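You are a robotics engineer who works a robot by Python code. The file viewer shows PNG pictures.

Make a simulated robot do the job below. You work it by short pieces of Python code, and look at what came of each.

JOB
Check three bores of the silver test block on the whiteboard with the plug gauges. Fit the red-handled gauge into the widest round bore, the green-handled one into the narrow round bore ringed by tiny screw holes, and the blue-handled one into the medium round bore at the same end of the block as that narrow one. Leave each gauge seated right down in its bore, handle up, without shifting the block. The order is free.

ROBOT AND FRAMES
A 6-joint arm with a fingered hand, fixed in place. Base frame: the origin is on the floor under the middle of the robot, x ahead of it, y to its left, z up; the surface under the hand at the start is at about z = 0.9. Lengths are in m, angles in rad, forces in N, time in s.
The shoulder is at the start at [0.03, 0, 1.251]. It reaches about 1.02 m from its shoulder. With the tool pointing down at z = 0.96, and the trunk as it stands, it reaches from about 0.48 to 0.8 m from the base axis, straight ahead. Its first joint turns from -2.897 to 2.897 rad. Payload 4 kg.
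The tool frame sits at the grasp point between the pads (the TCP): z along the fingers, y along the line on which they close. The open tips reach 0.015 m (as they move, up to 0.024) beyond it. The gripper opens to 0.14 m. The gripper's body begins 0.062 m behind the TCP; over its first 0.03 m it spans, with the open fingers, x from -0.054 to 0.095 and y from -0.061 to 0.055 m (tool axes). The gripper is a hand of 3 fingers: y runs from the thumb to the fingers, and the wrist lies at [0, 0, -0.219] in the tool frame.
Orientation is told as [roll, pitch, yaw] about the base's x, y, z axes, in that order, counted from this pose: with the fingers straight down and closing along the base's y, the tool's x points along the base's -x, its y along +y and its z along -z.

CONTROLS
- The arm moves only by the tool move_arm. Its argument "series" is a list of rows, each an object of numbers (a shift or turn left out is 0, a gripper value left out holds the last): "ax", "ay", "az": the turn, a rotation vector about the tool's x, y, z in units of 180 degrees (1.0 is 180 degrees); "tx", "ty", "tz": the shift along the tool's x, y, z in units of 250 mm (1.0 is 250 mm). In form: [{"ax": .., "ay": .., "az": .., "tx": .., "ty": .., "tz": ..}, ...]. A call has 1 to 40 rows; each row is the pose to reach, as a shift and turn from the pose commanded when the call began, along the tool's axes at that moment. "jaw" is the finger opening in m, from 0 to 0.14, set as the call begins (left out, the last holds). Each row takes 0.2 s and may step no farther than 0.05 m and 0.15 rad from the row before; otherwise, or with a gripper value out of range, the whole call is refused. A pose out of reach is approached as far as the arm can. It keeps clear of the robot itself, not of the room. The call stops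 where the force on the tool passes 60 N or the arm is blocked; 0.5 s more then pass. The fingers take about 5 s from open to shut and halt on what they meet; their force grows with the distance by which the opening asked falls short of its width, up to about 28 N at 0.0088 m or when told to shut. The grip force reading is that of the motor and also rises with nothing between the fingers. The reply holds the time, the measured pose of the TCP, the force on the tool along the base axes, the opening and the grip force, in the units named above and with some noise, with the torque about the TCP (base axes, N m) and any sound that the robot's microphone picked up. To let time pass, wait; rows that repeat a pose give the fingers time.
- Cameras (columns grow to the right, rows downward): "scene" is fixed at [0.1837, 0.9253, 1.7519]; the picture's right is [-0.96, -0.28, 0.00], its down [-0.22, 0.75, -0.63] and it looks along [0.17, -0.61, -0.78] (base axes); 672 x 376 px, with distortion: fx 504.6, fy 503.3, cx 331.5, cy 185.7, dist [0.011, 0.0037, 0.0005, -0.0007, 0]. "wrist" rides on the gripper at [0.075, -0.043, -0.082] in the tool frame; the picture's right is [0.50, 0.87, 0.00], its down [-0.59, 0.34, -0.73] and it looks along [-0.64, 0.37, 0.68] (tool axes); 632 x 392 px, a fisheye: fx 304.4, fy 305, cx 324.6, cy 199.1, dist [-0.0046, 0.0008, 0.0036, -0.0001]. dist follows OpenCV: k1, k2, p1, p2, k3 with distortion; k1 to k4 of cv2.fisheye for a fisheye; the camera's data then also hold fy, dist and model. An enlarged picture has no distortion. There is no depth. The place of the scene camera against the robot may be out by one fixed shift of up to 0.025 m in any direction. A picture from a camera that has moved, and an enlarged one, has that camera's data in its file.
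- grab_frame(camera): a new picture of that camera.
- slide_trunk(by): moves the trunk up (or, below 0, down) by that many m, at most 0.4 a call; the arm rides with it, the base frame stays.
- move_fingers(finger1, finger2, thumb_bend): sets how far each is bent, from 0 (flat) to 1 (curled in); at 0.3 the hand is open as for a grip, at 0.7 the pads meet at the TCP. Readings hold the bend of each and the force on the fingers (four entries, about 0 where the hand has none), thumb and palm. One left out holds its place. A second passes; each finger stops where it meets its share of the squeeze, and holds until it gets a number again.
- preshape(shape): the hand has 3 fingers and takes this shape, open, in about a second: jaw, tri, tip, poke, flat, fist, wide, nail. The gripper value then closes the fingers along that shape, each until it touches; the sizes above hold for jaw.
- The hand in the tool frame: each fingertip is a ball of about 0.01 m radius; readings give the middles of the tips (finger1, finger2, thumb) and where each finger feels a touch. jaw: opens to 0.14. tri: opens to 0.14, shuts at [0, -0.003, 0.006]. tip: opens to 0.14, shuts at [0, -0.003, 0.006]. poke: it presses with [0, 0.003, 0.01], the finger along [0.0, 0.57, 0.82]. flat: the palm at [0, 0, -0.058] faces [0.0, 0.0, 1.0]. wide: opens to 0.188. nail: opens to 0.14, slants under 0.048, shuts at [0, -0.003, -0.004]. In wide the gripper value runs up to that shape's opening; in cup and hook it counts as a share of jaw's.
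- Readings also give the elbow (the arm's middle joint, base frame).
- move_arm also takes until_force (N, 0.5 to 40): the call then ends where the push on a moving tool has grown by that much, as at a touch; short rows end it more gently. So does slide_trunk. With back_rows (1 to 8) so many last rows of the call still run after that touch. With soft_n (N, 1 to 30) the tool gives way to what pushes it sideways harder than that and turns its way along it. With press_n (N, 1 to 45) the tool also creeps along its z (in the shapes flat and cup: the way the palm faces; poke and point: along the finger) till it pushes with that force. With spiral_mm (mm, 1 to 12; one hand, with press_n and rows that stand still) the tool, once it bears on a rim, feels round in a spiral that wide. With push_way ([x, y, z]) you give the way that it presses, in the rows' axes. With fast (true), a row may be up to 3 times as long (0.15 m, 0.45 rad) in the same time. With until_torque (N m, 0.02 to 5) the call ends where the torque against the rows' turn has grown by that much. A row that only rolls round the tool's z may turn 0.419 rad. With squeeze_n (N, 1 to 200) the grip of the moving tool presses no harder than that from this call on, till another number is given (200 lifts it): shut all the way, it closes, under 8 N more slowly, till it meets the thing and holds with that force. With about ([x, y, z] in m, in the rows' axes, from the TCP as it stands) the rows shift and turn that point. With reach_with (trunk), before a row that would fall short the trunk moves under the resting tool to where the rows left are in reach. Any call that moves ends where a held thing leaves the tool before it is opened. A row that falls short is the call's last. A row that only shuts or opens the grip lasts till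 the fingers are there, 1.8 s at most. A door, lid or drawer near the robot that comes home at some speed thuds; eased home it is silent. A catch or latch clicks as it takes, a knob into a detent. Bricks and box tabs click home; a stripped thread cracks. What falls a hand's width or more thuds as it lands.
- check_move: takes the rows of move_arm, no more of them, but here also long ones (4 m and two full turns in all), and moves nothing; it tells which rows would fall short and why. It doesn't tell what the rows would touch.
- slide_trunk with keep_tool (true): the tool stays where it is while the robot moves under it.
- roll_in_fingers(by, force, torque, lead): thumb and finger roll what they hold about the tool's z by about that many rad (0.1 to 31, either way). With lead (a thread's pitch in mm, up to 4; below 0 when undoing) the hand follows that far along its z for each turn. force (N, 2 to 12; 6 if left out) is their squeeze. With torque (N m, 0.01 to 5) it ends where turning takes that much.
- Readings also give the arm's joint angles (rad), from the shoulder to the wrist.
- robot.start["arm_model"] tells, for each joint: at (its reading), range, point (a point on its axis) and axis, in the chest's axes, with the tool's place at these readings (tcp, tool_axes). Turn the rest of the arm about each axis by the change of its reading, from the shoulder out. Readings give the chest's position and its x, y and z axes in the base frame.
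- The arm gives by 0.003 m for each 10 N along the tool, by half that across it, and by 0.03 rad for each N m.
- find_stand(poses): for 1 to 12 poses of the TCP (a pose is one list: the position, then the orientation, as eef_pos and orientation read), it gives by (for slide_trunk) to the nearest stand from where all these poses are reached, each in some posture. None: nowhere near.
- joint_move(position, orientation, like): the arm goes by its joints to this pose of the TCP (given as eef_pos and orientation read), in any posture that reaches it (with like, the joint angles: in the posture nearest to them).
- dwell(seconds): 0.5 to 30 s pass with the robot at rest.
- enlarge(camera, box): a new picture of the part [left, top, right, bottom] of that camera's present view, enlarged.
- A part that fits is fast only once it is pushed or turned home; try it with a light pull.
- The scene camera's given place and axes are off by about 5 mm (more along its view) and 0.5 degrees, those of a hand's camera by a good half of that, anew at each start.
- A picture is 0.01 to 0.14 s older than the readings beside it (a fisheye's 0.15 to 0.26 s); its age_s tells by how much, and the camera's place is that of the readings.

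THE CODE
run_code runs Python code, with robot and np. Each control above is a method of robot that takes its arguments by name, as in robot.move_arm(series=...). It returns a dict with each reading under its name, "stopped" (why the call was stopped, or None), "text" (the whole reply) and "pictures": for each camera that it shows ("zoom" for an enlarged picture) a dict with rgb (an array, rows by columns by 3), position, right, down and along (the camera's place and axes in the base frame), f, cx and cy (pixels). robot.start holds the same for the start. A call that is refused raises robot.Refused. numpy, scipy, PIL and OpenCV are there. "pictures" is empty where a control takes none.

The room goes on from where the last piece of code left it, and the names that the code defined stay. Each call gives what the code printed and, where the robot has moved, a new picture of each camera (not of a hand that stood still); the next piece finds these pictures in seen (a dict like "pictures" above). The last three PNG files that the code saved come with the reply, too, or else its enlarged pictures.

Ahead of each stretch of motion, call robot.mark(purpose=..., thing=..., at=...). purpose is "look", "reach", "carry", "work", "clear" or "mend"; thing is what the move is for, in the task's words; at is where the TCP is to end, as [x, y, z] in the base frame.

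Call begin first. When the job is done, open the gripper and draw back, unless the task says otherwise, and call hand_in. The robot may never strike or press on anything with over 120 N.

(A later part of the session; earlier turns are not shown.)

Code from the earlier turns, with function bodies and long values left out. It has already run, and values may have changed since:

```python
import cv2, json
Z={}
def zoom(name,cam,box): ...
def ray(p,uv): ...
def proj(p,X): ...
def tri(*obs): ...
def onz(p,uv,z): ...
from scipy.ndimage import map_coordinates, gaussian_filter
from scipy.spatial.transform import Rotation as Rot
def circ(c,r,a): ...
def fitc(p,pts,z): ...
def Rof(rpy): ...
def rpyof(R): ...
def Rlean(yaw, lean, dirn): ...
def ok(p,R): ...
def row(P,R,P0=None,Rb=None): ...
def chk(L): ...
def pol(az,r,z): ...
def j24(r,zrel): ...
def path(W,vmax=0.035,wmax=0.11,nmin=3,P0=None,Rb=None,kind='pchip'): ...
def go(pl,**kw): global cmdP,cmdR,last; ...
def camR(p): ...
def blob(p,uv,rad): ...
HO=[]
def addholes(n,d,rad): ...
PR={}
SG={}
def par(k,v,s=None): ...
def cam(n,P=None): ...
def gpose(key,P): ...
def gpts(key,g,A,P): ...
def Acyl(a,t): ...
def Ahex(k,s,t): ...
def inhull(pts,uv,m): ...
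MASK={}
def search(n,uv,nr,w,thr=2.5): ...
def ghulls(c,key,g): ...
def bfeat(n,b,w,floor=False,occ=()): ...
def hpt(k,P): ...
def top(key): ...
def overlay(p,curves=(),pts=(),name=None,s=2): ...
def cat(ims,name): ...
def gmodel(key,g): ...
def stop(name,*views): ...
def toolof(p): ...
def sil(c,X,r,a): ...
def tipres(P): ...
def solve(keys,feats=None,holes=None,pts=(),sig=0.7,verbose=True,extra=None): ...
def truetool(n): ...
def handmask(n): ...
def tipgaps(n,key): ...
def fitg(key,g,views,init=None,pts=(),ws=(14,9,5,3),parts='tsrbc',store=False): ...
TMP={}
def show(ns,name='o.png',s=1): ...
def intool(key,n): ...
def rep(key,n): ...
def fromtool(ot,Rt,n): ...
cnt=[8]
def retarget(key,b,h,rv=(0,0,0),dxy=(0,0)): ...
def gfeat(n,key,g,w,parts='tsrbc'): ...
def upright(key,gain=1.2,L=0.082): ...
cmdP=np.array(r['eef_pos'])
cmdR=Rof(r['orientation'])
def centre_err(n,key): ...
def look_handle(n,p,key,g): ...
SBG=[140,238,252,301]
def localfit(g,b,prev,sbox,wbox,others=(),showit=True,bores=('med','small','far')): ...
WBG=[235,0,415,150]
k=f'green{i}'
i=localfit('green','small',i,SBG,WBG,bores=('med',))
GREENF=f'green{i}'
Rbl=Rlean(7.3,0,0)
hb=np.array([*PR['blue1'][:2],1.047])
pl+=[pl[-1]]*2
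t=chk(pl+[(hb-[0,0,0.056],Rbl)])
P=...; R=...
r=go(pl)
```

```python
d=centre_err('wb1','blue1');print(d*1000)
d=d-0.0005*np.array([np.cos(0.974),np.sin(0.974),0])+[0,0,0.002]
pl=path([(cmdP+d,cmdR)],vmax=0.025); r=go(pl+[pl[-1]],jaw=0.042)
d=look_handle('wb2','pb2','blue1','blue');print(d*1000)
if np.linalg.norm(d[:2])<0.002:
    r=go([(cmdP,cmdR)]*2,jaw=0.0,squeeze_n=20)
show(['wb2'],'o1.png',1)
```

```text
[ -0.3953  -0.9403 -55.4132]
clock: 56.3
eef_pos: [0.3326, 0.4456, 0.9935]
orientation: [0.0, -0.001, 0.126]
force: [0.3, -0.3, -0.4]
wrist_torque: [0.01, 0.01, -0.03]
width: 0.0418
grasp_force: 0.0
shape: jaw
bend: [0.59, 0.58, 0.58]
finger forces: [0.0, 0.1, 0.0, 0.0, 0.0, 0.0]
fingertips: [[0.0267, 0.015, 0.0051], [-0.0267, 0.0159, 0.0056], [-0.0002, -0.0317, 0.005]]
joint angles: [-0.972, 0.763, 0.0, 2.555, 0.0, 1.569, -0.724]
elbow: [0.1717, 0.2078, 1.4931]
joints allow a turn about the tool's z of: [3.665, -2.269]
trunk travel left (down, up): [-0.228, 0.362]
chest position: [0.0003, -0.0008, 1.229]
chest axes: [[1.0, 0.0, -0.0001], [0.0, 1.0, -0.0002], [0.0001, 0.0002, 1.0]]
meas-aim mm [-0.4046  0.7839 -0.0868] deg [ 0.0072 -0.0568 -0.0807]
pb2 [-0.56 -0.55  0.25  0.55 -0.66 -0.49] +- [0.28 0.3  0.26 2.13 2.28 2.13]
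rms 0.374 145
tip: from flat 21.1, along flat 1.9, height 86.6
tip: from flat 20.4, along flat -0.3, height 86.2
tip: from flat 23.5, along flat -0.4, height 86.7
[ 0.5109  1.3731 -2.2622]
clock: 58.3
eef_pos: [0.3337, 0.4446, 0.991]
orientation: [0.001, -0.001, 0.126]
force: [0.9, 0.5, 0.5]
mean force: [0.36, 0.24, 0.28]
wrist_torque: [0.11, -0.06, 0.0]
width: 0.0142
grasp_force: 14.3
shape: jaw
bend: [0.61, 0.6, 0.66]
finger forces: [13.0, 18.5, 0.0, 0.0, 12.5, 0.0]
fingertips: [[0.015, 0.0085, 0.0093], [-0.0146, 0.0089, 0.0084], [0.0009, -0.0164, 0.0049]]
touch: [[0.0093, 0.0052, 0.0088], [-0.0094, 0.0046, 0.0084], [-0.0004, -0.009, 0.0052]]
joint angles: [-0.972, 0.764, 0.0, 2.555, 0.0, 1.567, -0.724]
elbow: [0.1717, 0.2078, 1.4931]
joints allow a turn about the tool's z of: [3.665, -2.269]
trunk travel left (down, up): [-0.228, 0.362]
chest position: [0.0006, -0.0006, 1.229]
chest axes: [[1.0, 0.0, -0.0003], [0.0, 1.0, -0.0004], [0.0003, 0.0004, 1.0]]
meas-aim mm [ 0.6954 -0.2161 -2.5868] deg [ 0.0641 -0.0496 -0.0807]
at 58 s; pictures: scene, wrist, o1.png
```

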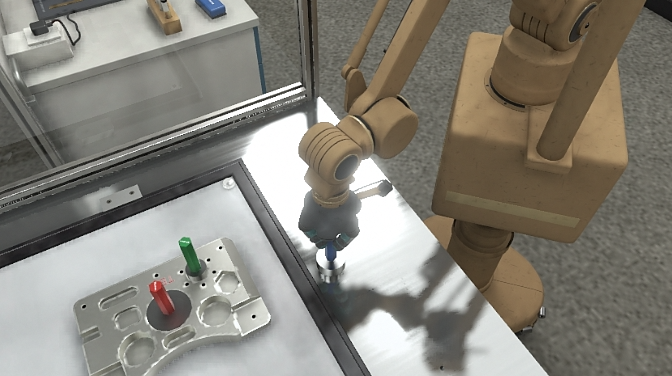

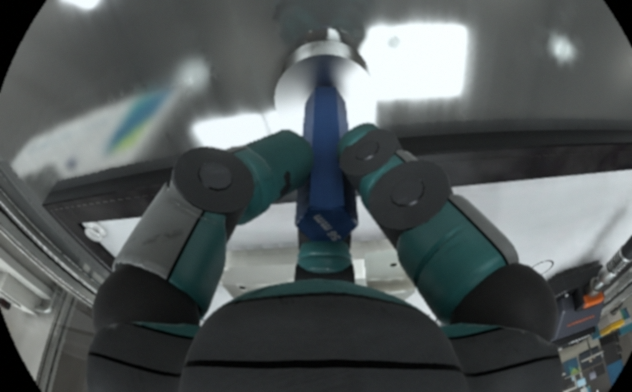

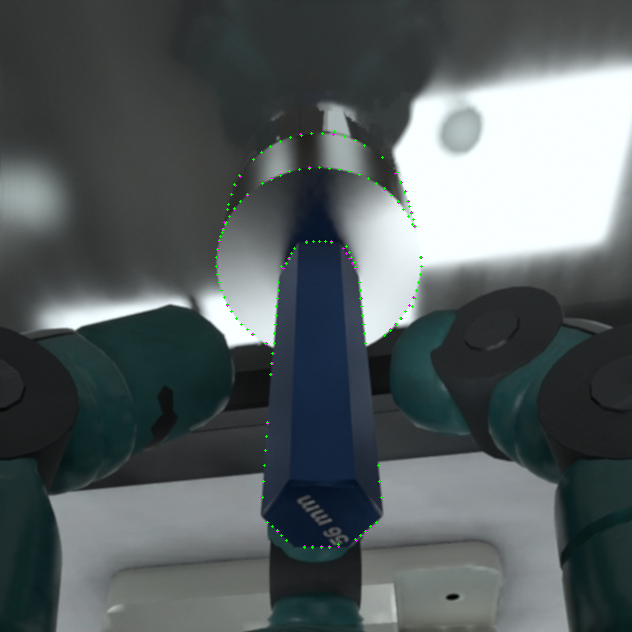

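```python
Rh=Rlean(16,0,0); Ph=np.array([*PR['b_med'][:2],1.048])+[0.0005,-0.001,0]
pl=path([(cmdP+[0,0,0.04],cmdR),([0.365,0.481,1.064],Rlean(9,0,0)),([0.462,0.585,1.061],Rlean(15,0,0)),(Ph,Rh)],vmax=0.028)
pl+=[pl[-1]]*3
t=chk(pl+[(Ph-[0,0,0.04],Rh)]);print(len(pl),t); assert t.startswith('every')
robot.mark(purpose='carry',thing='blue-handled gauge',at=[float(Ph[0]),float(Ph[1]),1.012])
r=go(pl)
WBB=[190,0,400,150]; SBB=[165,270,277,333]
zoom('w30r','wrist',[225,0,425,280]); zoom('w30z','wrist',WBB); stop('p30','w30r','w30z')
zoom('s30r','scene',SBB)
```

```text
16 every row is in reach
clock: 61.6
eef_pos: [0.4918, 0.6108, 1.046]
orientation: [0.002, -0.002, 0.276]
force: [0.1, -0.7, -5.3]
mean force: [0.07, 0.13, -5.27]
wrist_torque: [0.01, -0.04, 0.0]
width: 0.0143
grasp_force: 20.1
shape: jaw
bend: [0.61, 0.61, 0.66]
finger forces: [17.1, 20.2, 0.0, 0.0, 17.8, 0.1]
fingertips: [[0.015, 0.0085, 0.0093], [-0.0146, 0.0089, 0.0084], [0.0009, -0.0164, 0.0049]]
touch: [[0.0085, 0.0048, 0.009], [-0.0091, 0.005, 0.008], [-0.0003, -0.0079, 0.0055]]
joint angles: [-0.923, 1.213, 0.0, 1.843, -0.002, 1.569, -0.923]
elbow: [0.2369, 0.27, 1.3556]
joints allow a turn about the tool's z of: [3.84, -2.094]
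trunk travel left (down, up): [-0.228, 0.362]
chest position: [0.0008, -0.0002, 1.229]
chest axes: [[1.0, 0.0, -0.0006], [0.0, 1.0, -0.0007], [0.0006, 0.0007, 1.0]]
meas-aim mm [-0.5342 -1.3469 -2.    ] deg [ 0.1416 -0.0788 -0.1863]
w30r 1.91 times; it has an f, cx and cy of its own (632, 632, 3) {'f': 582.4, 'cx': 314.8, 'cy': 467.4}
w30z 2.40 times; it has an f, cx and cy of its own (632, 632, 3) {'f': 731.4, 'cx': 413.5, 'cy': 680.9}
s30r 5.98 times; it has an f, cx and cy of its own (378, 672, 3) {'f': 3018.2, 'cx': 995.3, 'cy': -504.5}
at 62 s; pictures: scene, wrist, 288_zoom.png, 289_zoom.png, 290_zoom.png
```

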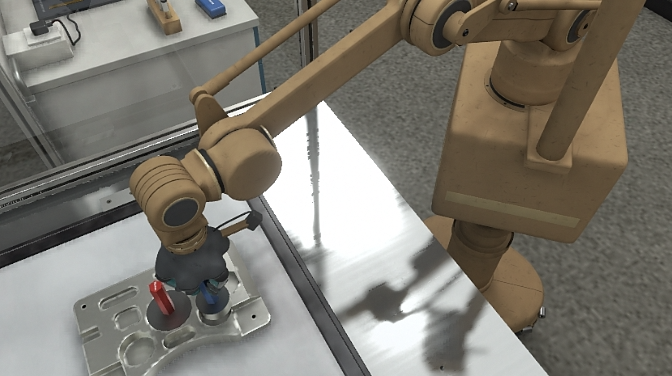

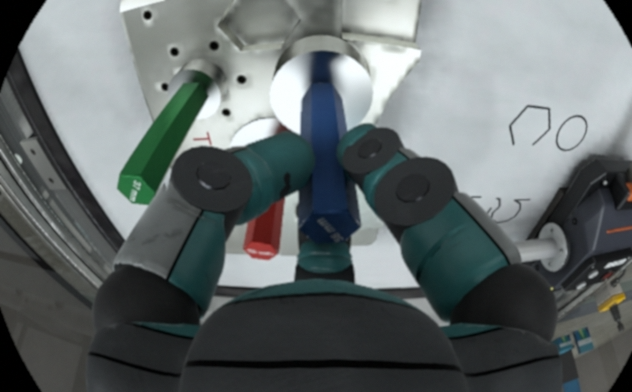

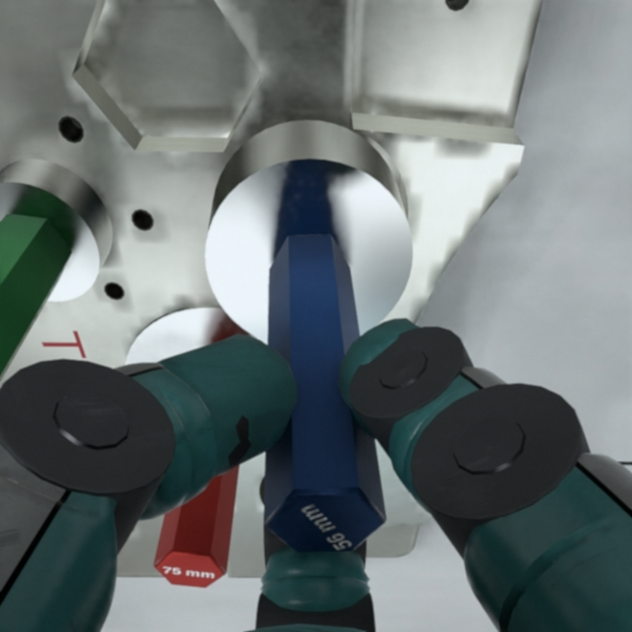

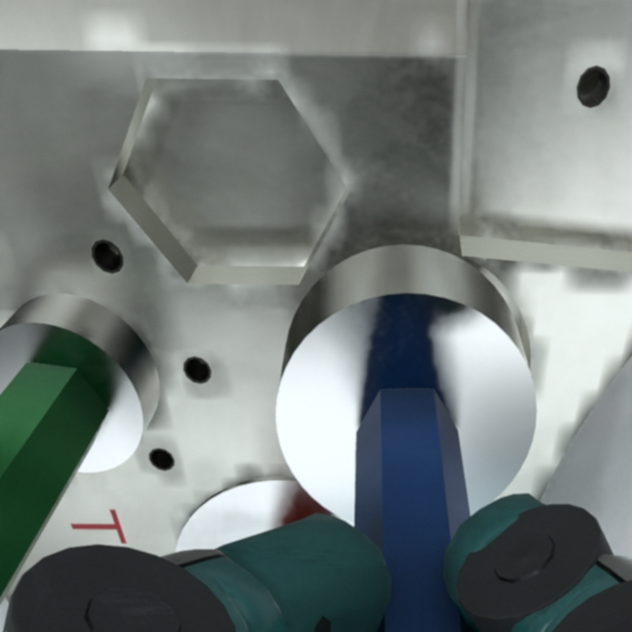

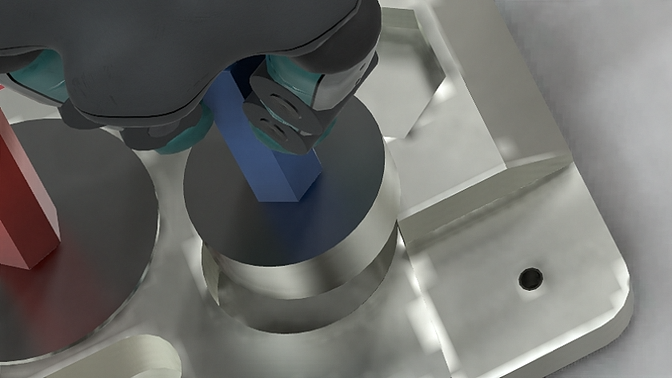

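```python
addholes('w30z',dict(h1=(107,256),h6=(197,370),h5=(162,459)),24); addholes('w30z',dict(hs=(593,86)),29)
addholes('s30r',dict(hs=(530,279)),17); print(HO[-1][2]-proj(cam('s30r'),hpt('hs',PR))[0])
MASK['w30r']=[[(0,357),(150,357),(238,332),(275,348),(298,388),(288,428),(160,520),(0,632)],[(336,390),(346,350),(400,316),(460,330),(632,460),(632,632),(500,632),(350,420)]]
MASK['w30z']=[[(0,600),(60,545),(320,511),(365,530),(393,585),(385,632),(0,632)],[(440,570),(452,525),(520,491),(590,505),(632,560),(632,632),(470,632)]]
MASK['s30r']=[[(0,0),(230,0),(230,62),(203,100),(215,128),(175,157),(60,120),(0,85)],[(243,100),(252,55),(385,0),(380,65),(320,150),(290,157),(255,135)],[(200,0),(380,0),(330,45),(225,72)]]
SG['p30']=(np.zeros(6),np.array([.001]*3+[.003]*3))
hs=[h for h in HO if h[0]=='w30z']
solve(['p30'],feats=[],holes=hs)
a,b=truetool('w30r')
par('blue30',[a[0]-0.001,a[1]-0.004,a[2]-0.090,-0.04,0.01,0.127+np.radians(8.7)])
fitg('blue30','blue',['w30r']); rep('blue30','w30r')
fitg('blue30s','blue',['s30r'],PR['blue30']); rep('blue30s','w30r')
for w in(5,3):
    F={(n,'blue'):gfeat(n,'blue30','blue',w) for n in('w30r','w30z','s30r')}
    solve(['blue30','p30'],feats=list(F.values()),holes=hs,verbose=w==3)
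TMP.update(F); rep('blue30','w30r'); print('offset',(PR['blue30'][:2]-PR['b_med'][:2])*1000,'height',(PR['blue30'][2]-PR['zb'])*1000)
show(['w30z','s30r'],'o1.png',1.4); cnt[0]=30;i=30
```

```text
[ 0.0314 -0.1506]
p30 [ 0.46 -0.54  1.7  -0.53  1.16  0.74] +- [0.52 0.42 0.26 2.29 2.07 1.5 ]
rms 0.568 14
blue30 [491.72 607.36 954.67 -58.03   1.87 255.79] +- [ 0.07  0.07  0.21  2.66  2.43 28.72]
rms 0.358 139
blue30 bottom [491.7222 607.3573 954.6733] axis lean x,y deg [0.1069 3.3228] | in tool [ 0.9713 -3.6359 90.7955] [-1.0401  3.1326] rel lean 3.3
blue30s [491.48 607.08 954.8  -58.66   3.61 258.45] +- [ 0.59  0.6   1.57  5.37  5.42 33.12]
rms 0.354 102
blue30s bottom [491.4789 607.0847 954.7975] axis lean x,y deg [0.2069 3.3589] | in tool [ 1.2795 -3.8323 90.6713] [-1.1462  3.1402] rel lean 3.34
blue30 [491.52 607.25 954.99 -56.81   1.02 263.62] +- [ 0.07  0.06  0.14  1.91  1.85 17.43]
p30 [ 0.53 -0.99  1.34 -3.21  1.13  0.44] +- [0.31 0.29 0.16 1.55 1.35 0.92]
rms 0.405 371
blue30 bottom [491.5155 607.2513 954.9944] axis lean x,y deg [0.0583 3.2531] | in tool [ 1.0775 -3.6622 90.5959] [-1.1147  3.1431] rel lean 3.34
offset [-0.3187 -5.8956] height [12.116]
at 62 s; pictures: o1.png
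```

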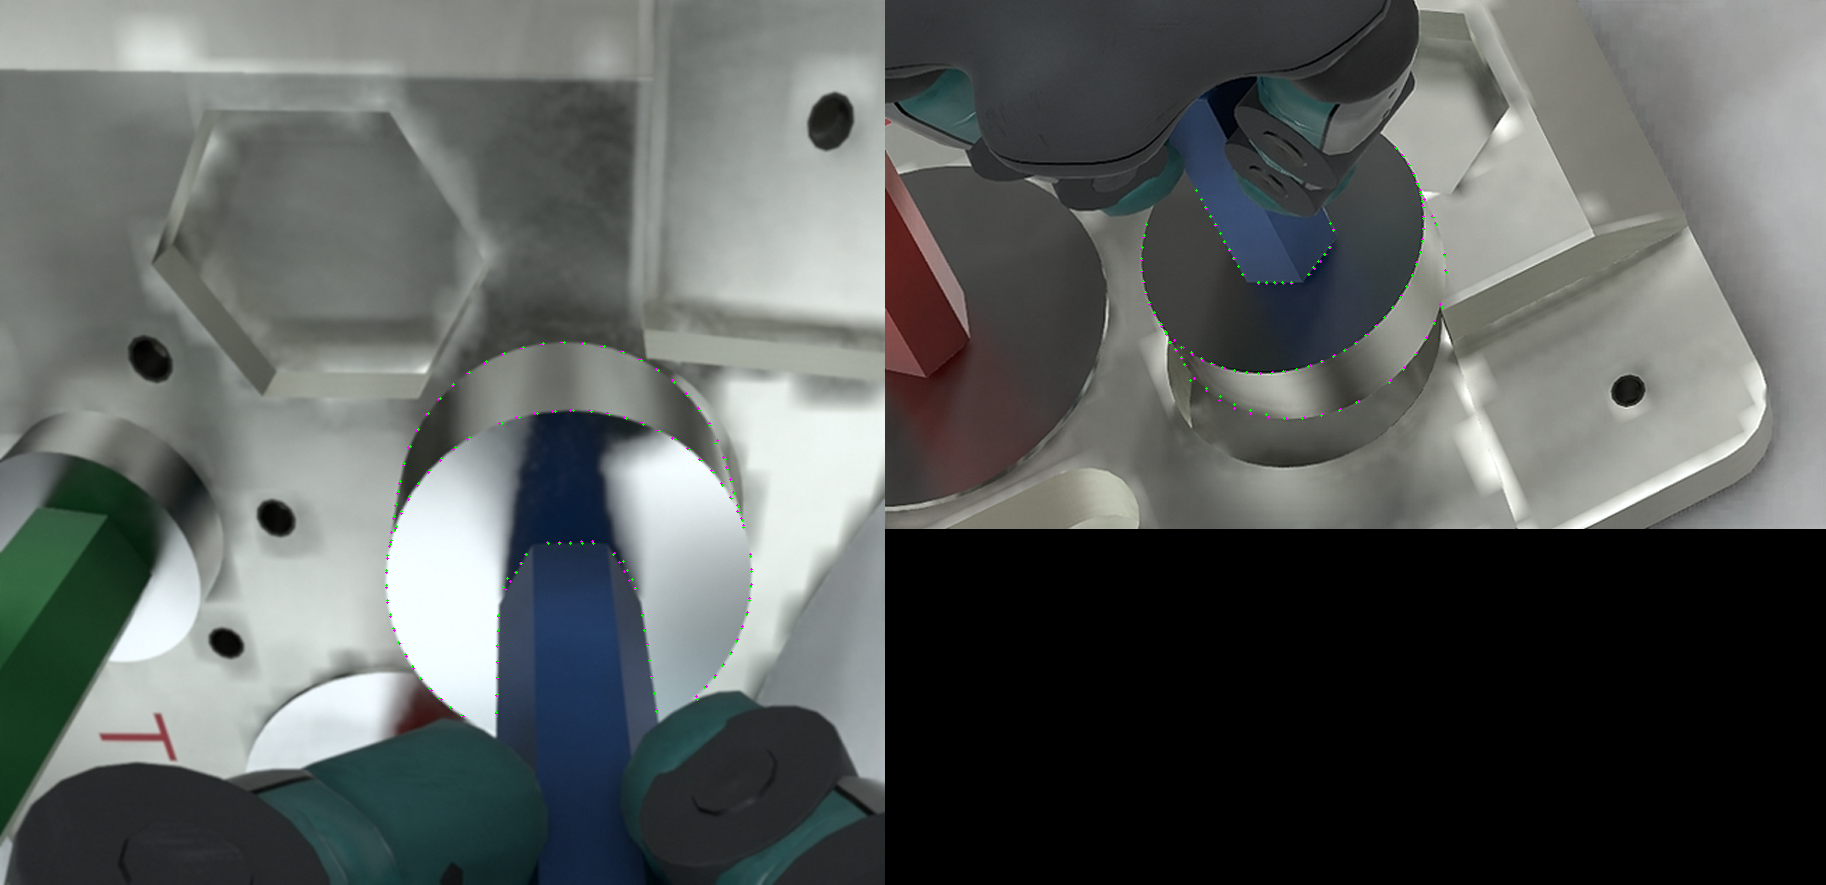

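```python
k=f'blue{i}'; rv=np.array([-PR[k][3],-PR[k][4],0]); P,_=retarget(k,'med',0.0035,rv); R=Rot.from_rotvec(rv*1.15).as_matrix()@cmdR; print((P-cmdP)*1000)
pl=path([(P,R)],vmax=0.008); r=go(pl+[pl[-1]]*3)
i=localfit('blue','med',i,SBB,WBB,bores=())
```

```text
[ 0.2239  0.6072 -8.4872]
clock: 62.9
eef_pos: [0.4934, 0.6125, 1.0375]
orientation: [0.057, -0.021, 0.277]
force: [0.2, -0.8, -4.9]
mean force: [-0.13, -0.43, -5.26]
wrist_torque: [-0.03, 0.0, -0.01]
width: 0.0143
grasp_force: 20.3
shape: jaw
bend: [0.61, 0.61, 0.66]
finger forces: [16.9, 20.0, 0.1, 0.1, 17.8, 0.1]
fingertips: [[0.015, 0.0085, 0.0093], [-0.0146, 0.0089, 0.0084], [0.0009, -0.0164, 0.0049]]
touch: [[0.0081, 0.0043, 0.0089], [-0.0091, 0.0045, 0.0086], [0.0001, -0.0078, 0.0047]]
joint angles: [-0.915, 1.185, 0.0, 1.901, 0.033, 1.52, -0.932]
elbow: [0.2381, 0.2682, 1.3652]
joints allow a turn about the tool's z of: [3.84, -1.92]
trunk travel left (down, up): [-0.228, 0.362]
chest position: [0.0008, -0.0002, 1.2289]
chest axes: [[1.0, 0.0, -0.0005], [0.0, 1.0, -0.0008], [0.0005, 0.0008, 1.0]]
meas-aim mm [ 0.8419 -0.2541 -2.0128] deg [-0.2725 -0.1897 -0.1011]
block holes off px [ 0.01 -0.17]
blue31 [492.26 613.62 946.1  -11.69  -6.9  273.17] +- [ 0.06  0.05  0.13  1.92  2.07 16.24]
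p31 [ 2.58 -0.16  0.16 -2.45 -6.87 -6.12] +- [0.33 0.3  0.18 1.7  1.48 1.03]
rms 0.538 370
blue31 bottom [492.258  613.6168 946.1034] axis lean x,y deg [-0.3951  0.6696] | in tool [ 1.1757 -4.0939 90.9447] [-1.3115  3.5254] rel lean 3.76
OFFSET [0.4238 0.4699] height [3.225]
true tool - cmd [-1.3976  0.2273 -2.3738] [-0.659  -0.6195 -0.4108]
at 63 s; pictures: scene, wrist, o1.png
```

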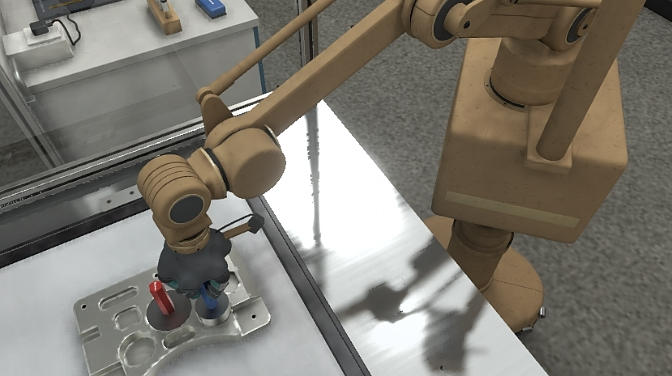

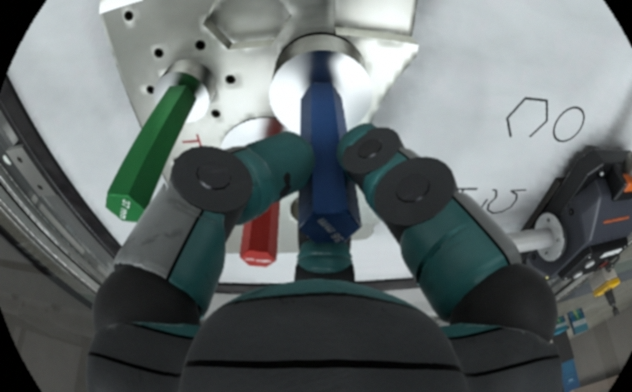

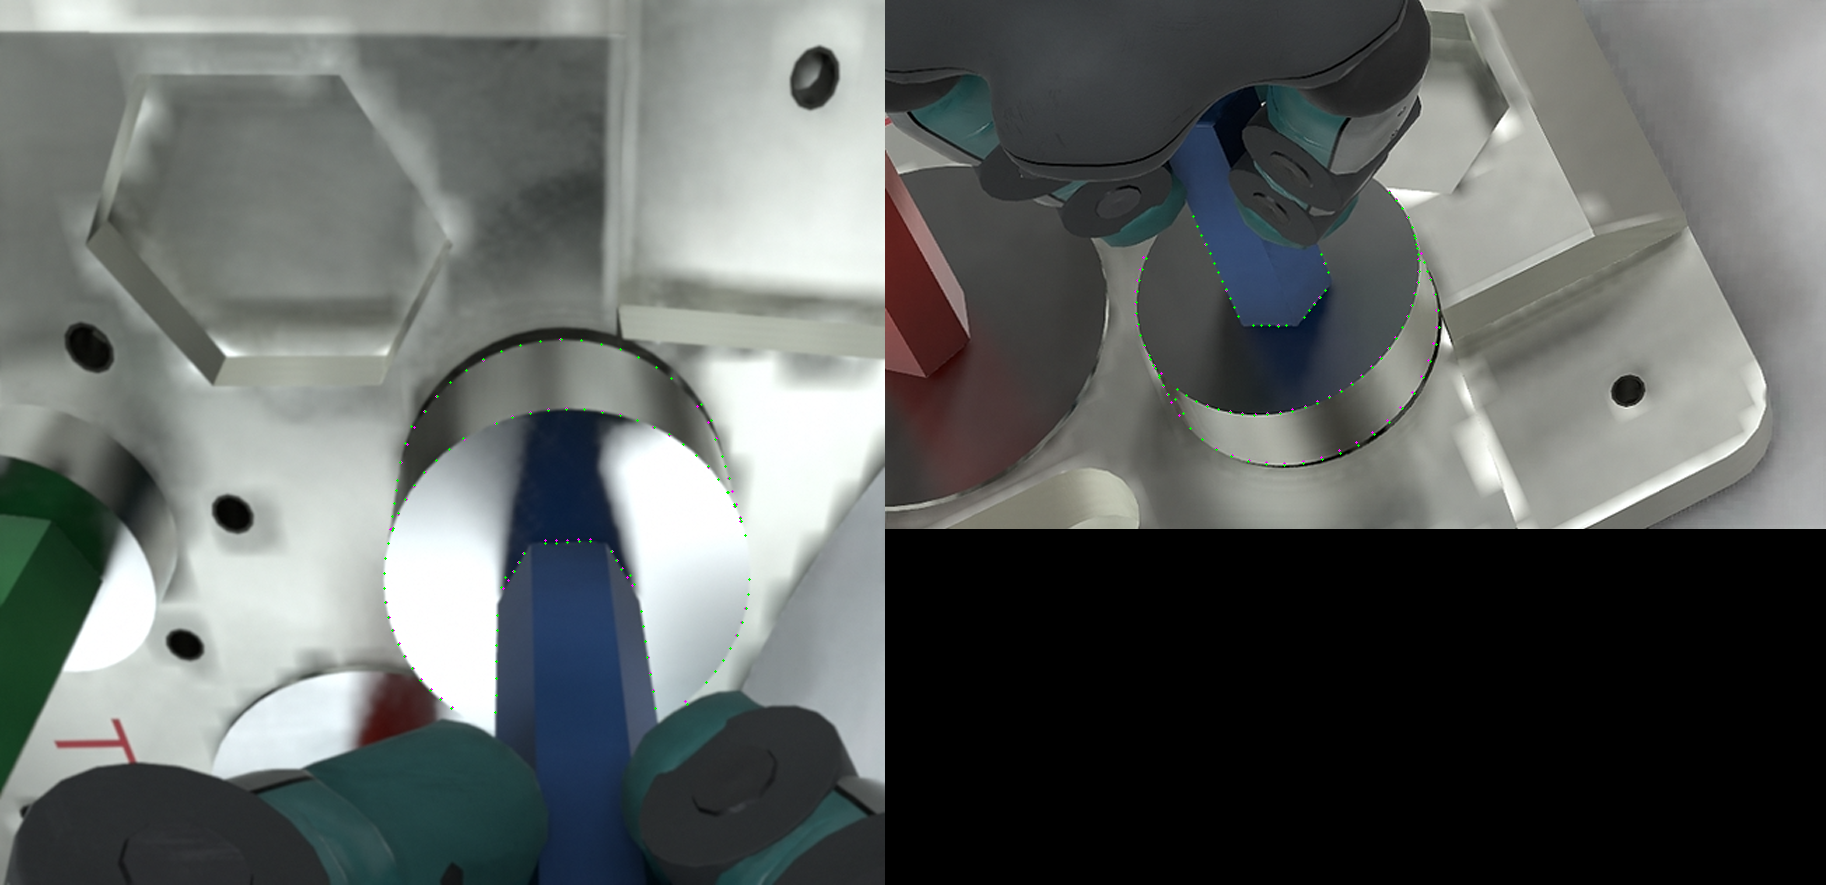

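```python
def blob2(p,uv,rad):
    g=p['rgb'].astype(np.float32).mean(2); s=6; u,v=uv
    for it in range(2):
        t=np.arange(-rad,rad+1e-6,1/s); X,Y=np.meshgrid(u+t,v+t); G=map_coordinates(g,[Y,X],order=1,mode='nearest'); m=np.hypot(X-u,Y-v)<rad
        lo=np.percentile(G[m],8);hi=np.median(G[m&(np.hypot(X-u,Y-v)>0.85*rad)]); k=(G<(lo+hi)/2)&m
        M=cv2.moments(cv2.convexHull(np.c_[X[k],Y[k]].astype(np.float32))); u,v=M['m10']/M['m00'],M['m01']/M['m00']
    return np.array([u,v])
par('greenS',[*PR['b_small'][:2],PR[GREENF][2],0,0,PR[GREENF][5]])
def refit(i,g='blue',b='med',rim=True):
    wr,wz,sr,p,key=f'w{i}r',f'w{i}z',f's{i}r',f'p{i}',f'{g}{i}'
    hs=[]
    for n,k,uv in HO:
        if n==wz:
            q=proj(cam(wz),hpt(k,PR))[0]; rad=np.linalg.norm(proj(cam(wz),circ(hpt(k,PR),0.0035,np.arange(8)*np.pi/4))-q,axis=1).max()*1.35
            hs.append((wz,k,blob2(Z[wz],uv,rad)))
    solve([p],feats=[],holes=hs,verbose=False)
    for w in(6,4,3):
        F={(n,g):gfeat(n,key,g,w) for n in(wr,wz,sr)}
        F[wz,'green']=gfeat(wz,'greenS','green',w)
        if rim: F[wz,b]=bfeat(wz,b,3,occ=[(key,g)])
        solve([key,p],feats=list(F.values()),holes=hs,verbose=w==3)
    for n,k,uv in hs: print(k,(uv-proj(cam(n),hpt(k,PR))[0]).round(2),end=' ')
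    TMP.update(F); print(); rep(key,wr)
    print('OFFSET',(PR[key][:2]-PR['b_'+b][:2])*1000,'height',(PR[key][2]-PR['zb'])*1000)
    show([wz,sr],'o1.png',1.4)
refit(30,rim=False);refit(31)
```

```text
blue30 [491.5  607.25 955.02 -57.61   1.   264.08] +- [ 0.06  0.05  0.13  1.66  1.86 17.81]
p30 [ 0.65 -0.89  1.44 -2.45  0.69  0.03] +- [0.26 0.23 0.14 1.23 1.21 0.71]
rms 0.396 447
h1 [-0.08 -0.45] h6 [0.21 0.1 ] h5 [0.   0.14] hs [ 0.15 -0.38] 
blue30 bottom [491.5016 607.2526 955.0235] axis lean x,y deg [0.0575 3.2989] | in tool [ 1.0992 -3.6749 90.5082] [-1.1056  3.136 ] rel lean 3.33
OFFSET [-0.3326 -5.8944] height [12.1451]
blue31 [492.3  613.56 946.13  -9.71  -4.21 274.71] +- [ 0.06  0.05  0.13  1.94  2.16 16.85]
p31 [ 1.95 -0.21 -0.03 -3.32 -4.71 -3.75] +- [0.34 0.27 0.16 1.54 1.52 0.96]
rms 0.53 449
h1 [ 0.23 -0.82] h6 [ 0.49 -0.19] h5 [-0.16 -0.01] hs [-0.41 -0.34] 
blue31 bottom [492.2999 613.5636 946.1305] axis lean x,y deg [-0.2411  0.5561] | in tool [ 1.1658 -4.0775 91.069 ] [-1.3803  3.5582] rel lean 3.82
OFFSET [0.4657 0.4167] height [3.2521]
at 63 s; pictures: o1.png
```

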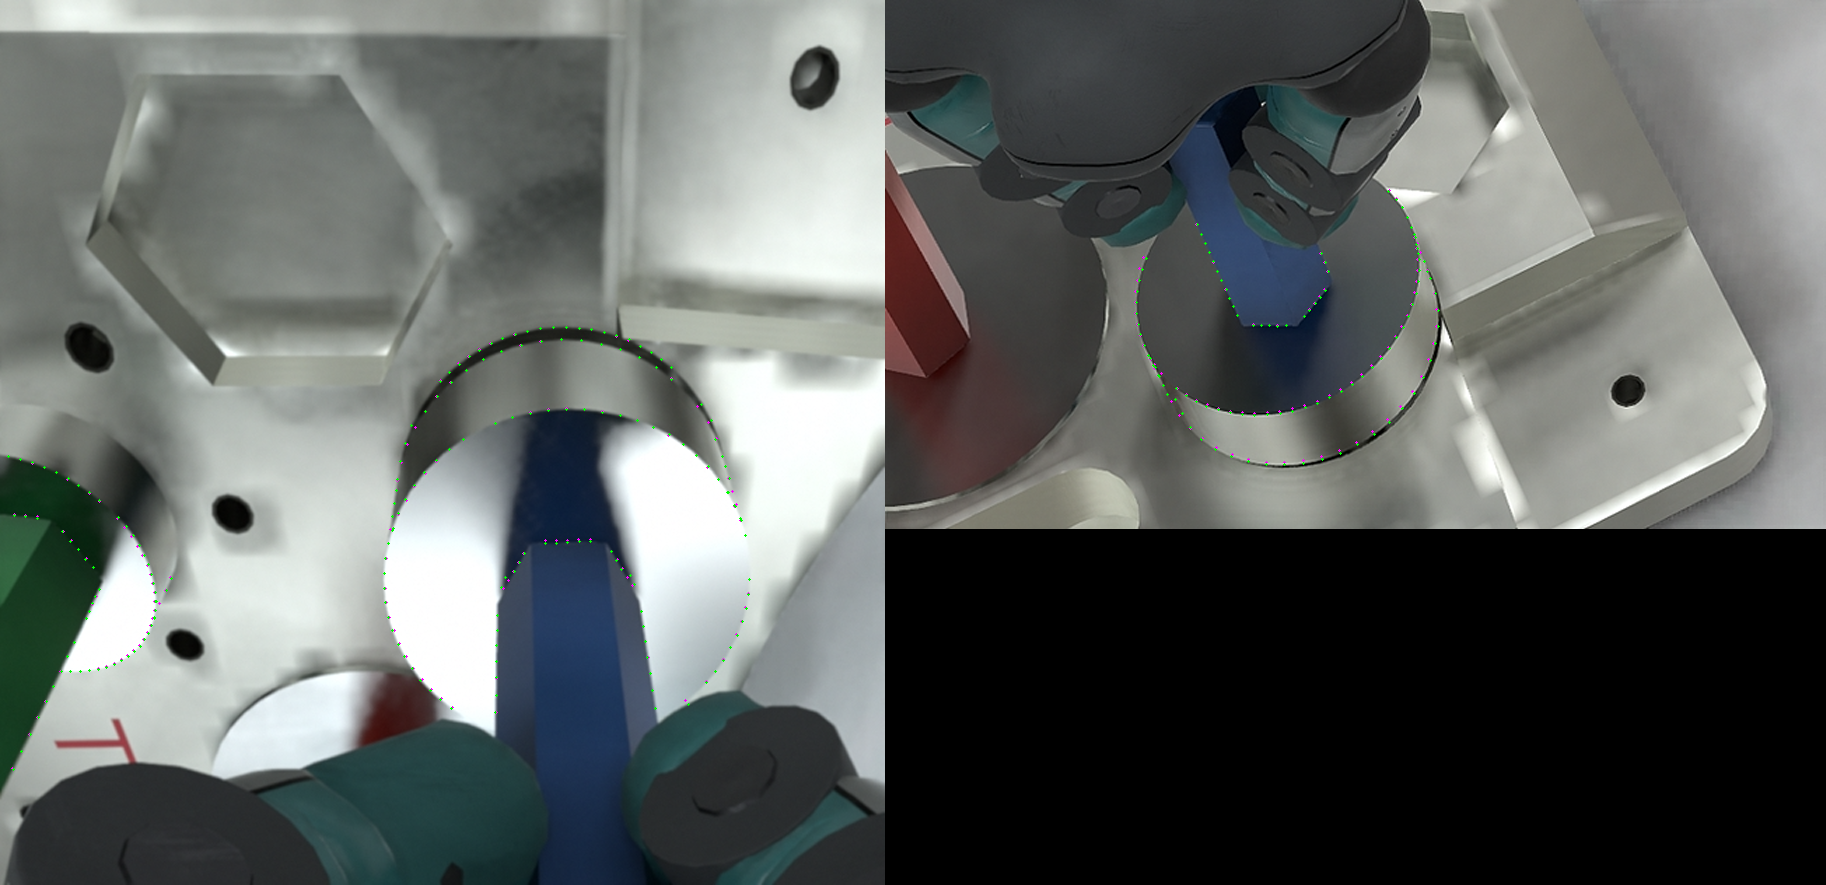

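```python
r=robot.dwell(seconds=0.5); last=r; print(r['eef_pos'],r['orientation'])
i=localfit('blue','med',i,SBB,WBB,bores=(),showit=False); refit(i)
```

```text
[0.4934, 0.6124, 1.0376] [0.057, -0.021, 0.277]
block holes off px [ 0.01 -0.17]
blue32 [491.8  613.88 946.25  -4.24   0.49 276.83] +- [ 0.06  0.05  0.12  1.87  1.95 16.19]
p32 [ 1.29 -0.45  0.35 -2.16  1.2   0.  ] +- [0.3  0.29 0.17 1.65 1.38 0.93]
rms 0.442 373
blue32 bottom [491.8009 613.8817 946.246 ] axis lean x,y deg [0.0282 0.2431] | in tool [ 1.2601 -4.1138 90.5165] [-1.3069  3.4816] rel lean 3.72
OFFSET [-0.0333  0.7348] height [3.3676]
true tool - cmd [-1.112  -0.0496 -2.6564] [-0.2772 -0.2018 -0.279 ]
blue32 [491.8  613.87 946.2   -4.27   0.54 275.47] +- [ 0.06  0.05  0.11  1.78  1.93 16.13]
p32 [ 1.27 -0.47  0.38 -2.02  1.25 -0.04] +- [0.28 0.25 0.15 1.48 1.33 0.81]
rms 0.44 451
h1 [-0.05 -0.49] h6 [ 0.23 -0.  ] h5 [ 0.   -0.05] hs [-0.18 -0.47] 
blue32 bottom [491.7952 613.8715 946.2038] axis lean x,y deg [0.031  0.2447] | in tool [ 1.256  -4.1118 90.5082] [-1.3032  3.4786] rel lean 3.72
OFFSET [-0.039   0.7246] height [3.3254]
at 63 s; pictures: scene, wrist, o1.png
```

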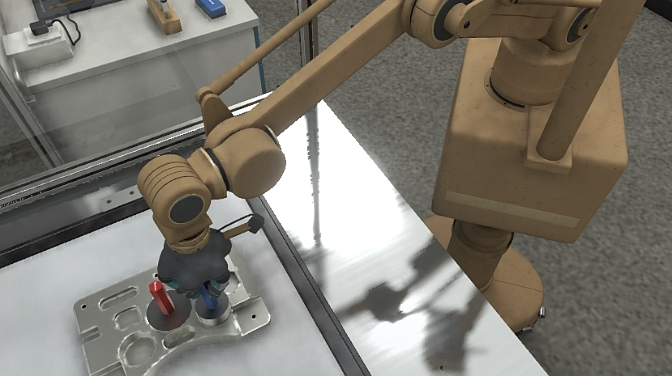

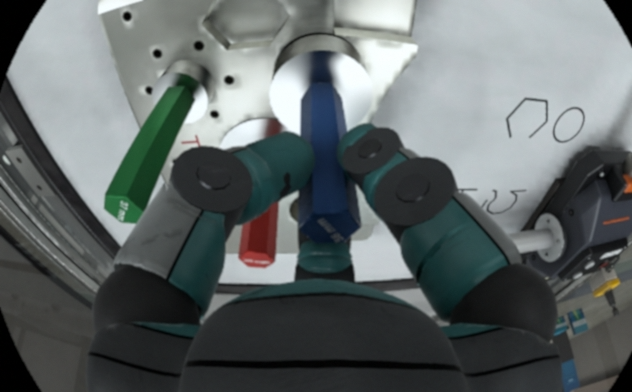

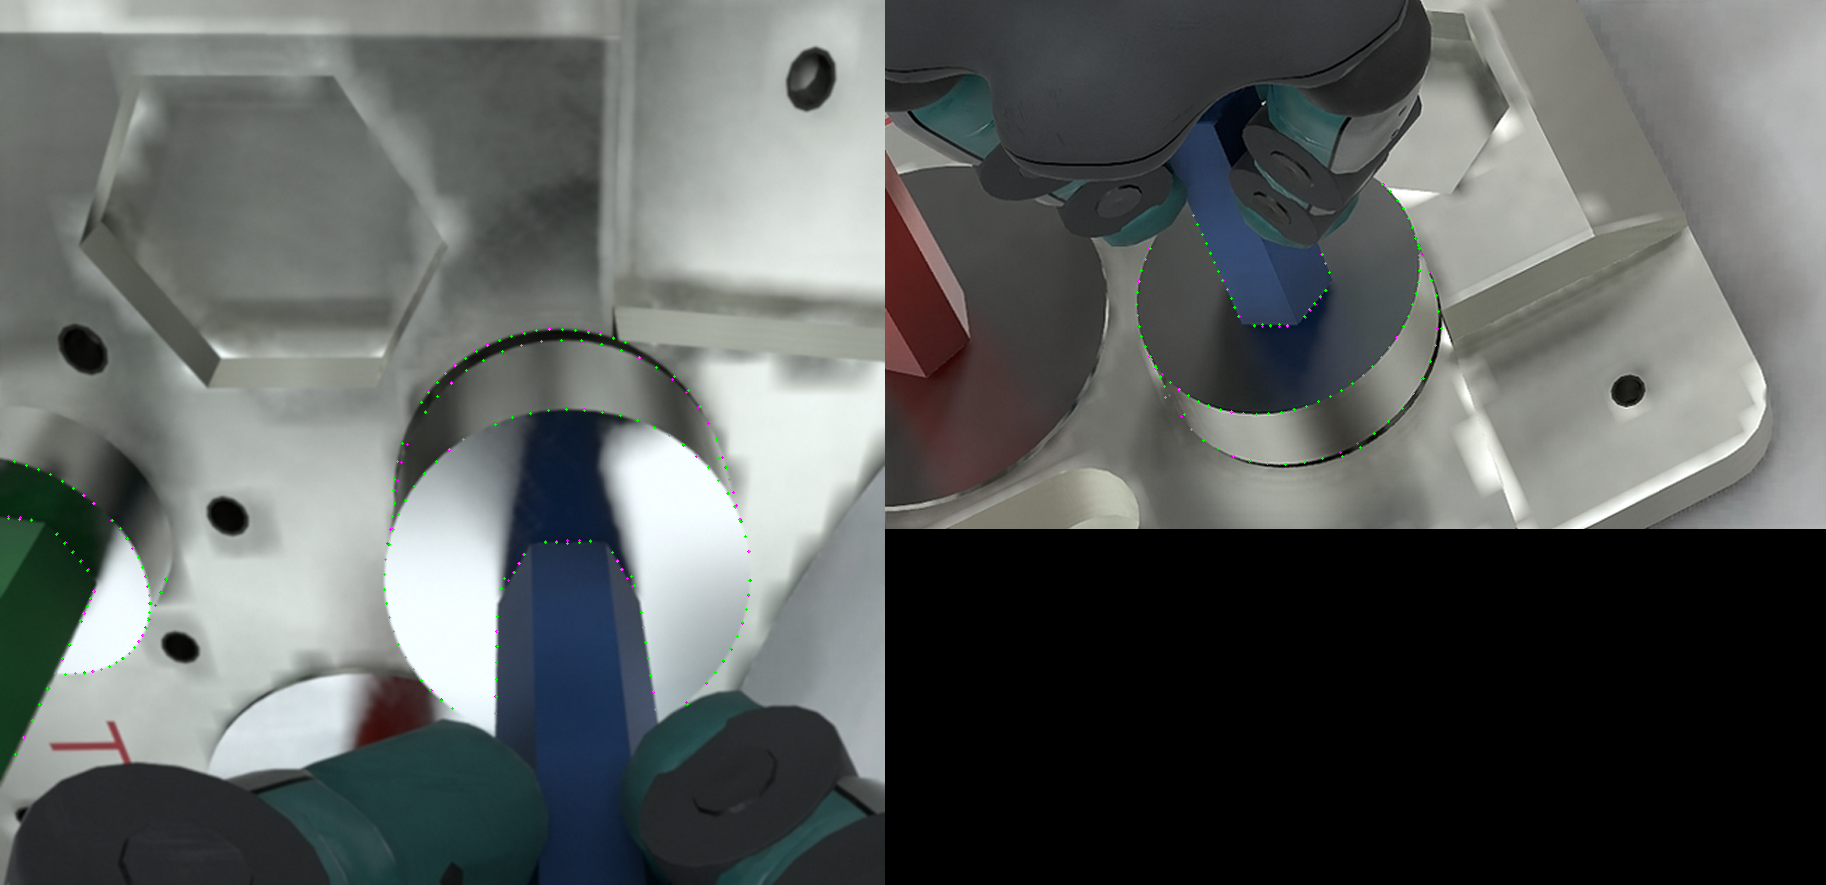

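```python
robot.mark(purpose='work',thing='blue-handled gauge into the medium round bore',at=[float(cmdP[0]),float(cmdP[1])-0.001,1.012])
d=np.array([0,-0.001,0])
pl=[(cmdP+d*a+[0,0,-z],cmdR) for a,z in((0.8,0.0005),(1,0.0012),(1,0.002),(1,0.0029),(1,0.0039),(1,0.005),(1,0.0062),(1,0.0062),(1,0.0062))]
r=go(pl,until_force=8)
i=localfit('blue','med',i,SBB,WBB,bores=(),showit=False); refit(i,rim=False)
```

```text
clock: 65.6
eef_pos: [0.4921, 0.6123, 1.0313]
orientation: [0.057, -0.021, 0.277]
force: [-0.4, -0.3, -5.9]
mean force: [0.16, -0.05, -5.47]
wrist_torque: [0.03, 0.0, 0.03]
width: 0.0144
grasp_force: 20.0
shape: jaw
bend: [0.61, 0.61, 0.66]
finger forces: [17.5, 20.7, 0.0, 0.0, 18.8, 0.0]
fingertips: [[0.015, 0.0085, 0.0093], [-0.0146, 0.0089, 0.0084], [0.0009, -0.0164, 0.0049]]
touch: [[0.0083, 0.0046, 0.0081], [-0.0096, 0.0054, 0.008], [0.0002, -0.0078, 0.0048]]
joint angles: [-0.915, 1.192, 0.0, 1.913, 0.033, 1.52, -0.934]
elbow: [0.2376, 0.27, 1.3632]
joints allow a turn about the tool's z of: [3.84, -1.92]
trunk travel left (down, up): [-0.228, 0.362]
chest position: [0.0008, -0.0002, 1.229]
chest axes: [[1.0, 0.0, -0.0006], [0.0, 1.0, -0.0007], [0.0006, 0.0007, 1.0]]
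meas-aim mm [-0.4581  0.5459 -2.0128] deg [-0.2725 -0.1897 -0.1011]
block holes off px [ 0.01 -0.17]
blue33 [491.98 613.19 940.35  -3.85   0.06 264.14] +- [ 0.07  0.07  0.12  2.29  2.31 16.16]
p33 [-0.14 -0.52  0.08  1.07  0.69  0.46] +- [0.31 0.29 0.17 1.75 1.44 0.97]
rms 0.381 303
blue33 bottom [491.9787 613.1882 940.3485] axis lean x,y deg [0.0035 0.2207] | in tool [ 1.311  -4.082  90.6078] [-1.2964  3.4493] rel lean 3.69
OFFSET [0.1445 0.0413] height [-2.53]
true tool - cmd [-0.9142  0.253  -2.2634] [-0.2888 -0.2253 -0.2913]
blue33 [491.95 613.18 940.4   -4.55   0.49 265.79] +- [ 0.07  0.07  0.12  2.17  2.33 16.63]
p33 [-0.06 -0.41  0.11  1.65  0.32  0.53] +- [0.29 0.26 0.15 1.54 1.39 0.85]
rms 0.385 350
h1 [-0.06 -0.4 ] h6 [0.22 0.15] h5 [-0.12  0.12] hs [-0.03 -0.18] 
blue33 bottom [491.9496 613.1828 940.3996] axis lean x,y deg [0.0281 0.2606] | in tool [ 1.3269 -4.0894 90.5707] [-1.3068  3.455 ] rel lean 3.7
OFFSET [0.1154 0.0358] height [-2.4788]
at 66 s; pictures: scene, wrist, o1.png
```

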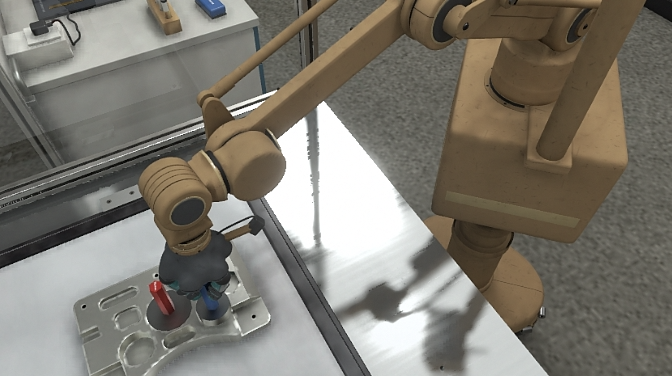

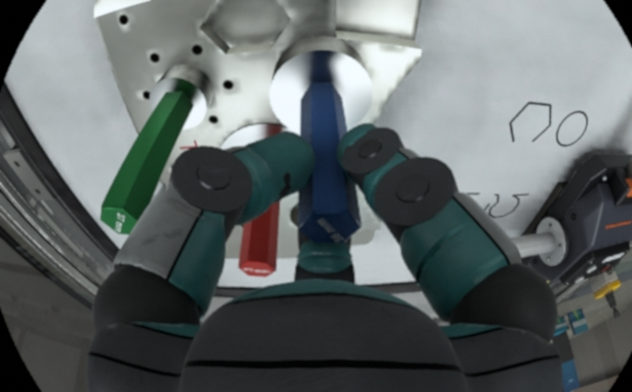

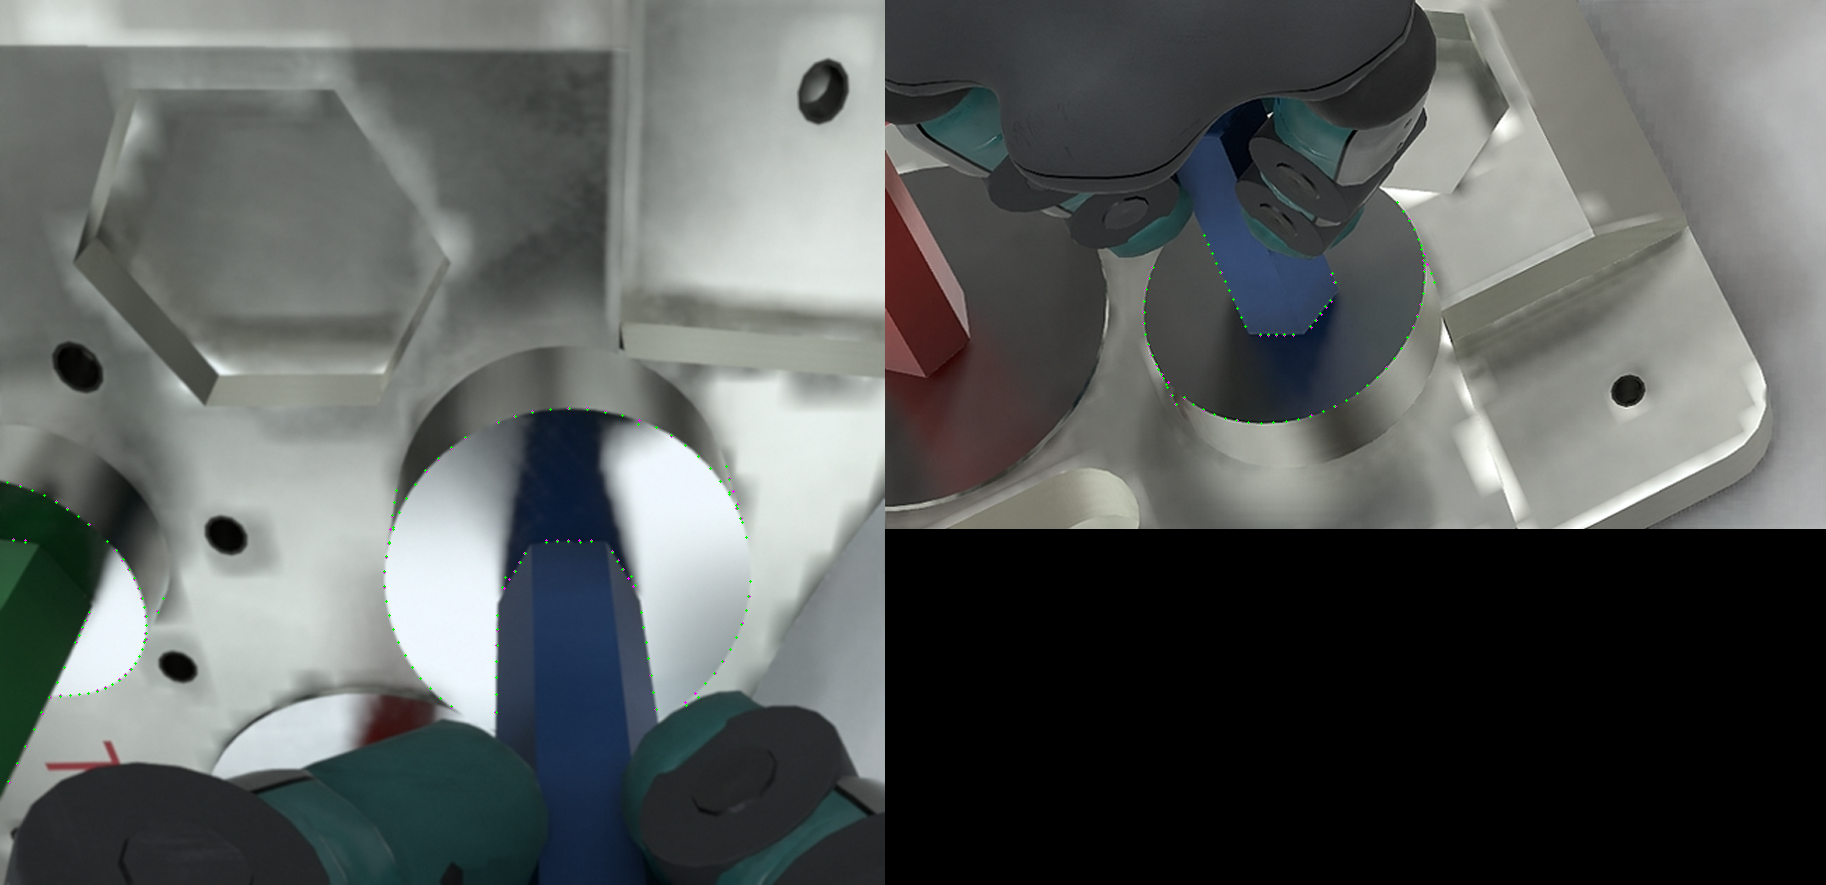

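```python
zs=[0.001,0.0025,0.0045,0.007,0.0095,0.012,0.0145,0.017,0.019,0.0205,0.0215,0.0223,0.0223,0.0223]
pl=[(cmdP+[0,-0.00025,-z],cmdR) for z in zs]
r=go(pl,until_force=15)
i=localfit('blue','med',i,SBB,WBB,bores=(),showit=False); refit(i,rim=False)
```

```text
clock: 68.9
eef_pos: [0.4929, 0.611, 1.0112]
orientation: [0.059, -0.021, 0.276]
force: [-1.5, 2.4, 1.5]
mean force: [-0.97, 2.39, 1.47]
wrist_torque: [0.05, 0.03, -0.03]
width: 0.0149
grasp_force: 20.7
shape: jaw
bend: [0.62, 0.61, 0.66]
finger forces: [18.7, 20.3, 0.0, 0.0, 16.3, 0.0]
fingertips: [[0.015, 0.0085, 0.0093], [-0.0146, 0.0089, 0.0084], [0.0009, -0.0164, 0.0049]]
touch: [[0.0087, 0.0048, 0.0083], [-0.009, 0.0052, 0.0085], [-0.0004, -0.0082, 0.0051]]
joint angles: [-0.913, 1.222, 0.0, 1.946, 0.037, 1.518, -0.935]
elbow: [0.2399, 0.2715, 1.3555]
joints allow a turn about the tool's z of: [3.84, -1.92]
trunk travel left (down, up): [-0.228, 0.362]
chest position: [0.0002, -0.0005, 1.229]
chest axes: [[1.0, 0.0001, 0.0], [-0.0001, 1.0, -0.0005], [0.0, 0.0005, 1.0]]
meas-aim mm [ 0.3419 -0.5041  0.1872] deg [-0.1624 -0.1582 -0.1561]
block holes off px [ 0.01 -0.17]
blue34 [494.02 613.85 917.91   2.88   2.55 247.66] +- [ 0.47  0.48  0.68  9.39  8.29 38.47]
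p34 [-1.3  -0.97  3.64  4.12 -0.1   3.69] +- [0.47 0.51 0.55 2.6  2.34 2.64]
rms 0.8 62
blue34 bottom [494.0159 613.8511 917.9058] axis lean x,y deg [ 0.1458 -0.1648] | in tool [ 1.0027 -3.6872 90.0995] [-0.9938  3.1969] rel lean 3.35
OFFSET [2.1817 0.7042] height [-24.9727]
true tool - cmd [ 1.5069  0.64   -2.9427] [-0.2299  0.1409 -0.4449]
blue34 [496.47 614.34 918.36  44.11 -39.15 388.01] +- [ 0.29  0.27  0.53  6.14  6.23 49.59]
p34 [-3.08 -1.69  7.83  8.87  0.54  8.77] +- [0.44 0.49 0.58 2.53 2.3  2.47]
rms 1.516 99
h6 [ 0.33 -2.58] h5 [-0.45  2.82] 
blue34 bottom [496.4745 614.3443 918.3597] axis lean x,y deg [-2.2418 -2.5261] | in tool [ 0.7299 -3.6113 85.9352] [2.2991 1.6247] rel lean 2.82
OFFSET [4.6403 1.1974] height [-24.5187]
at 69 s; pictures: scene, wrist, o1.png
```

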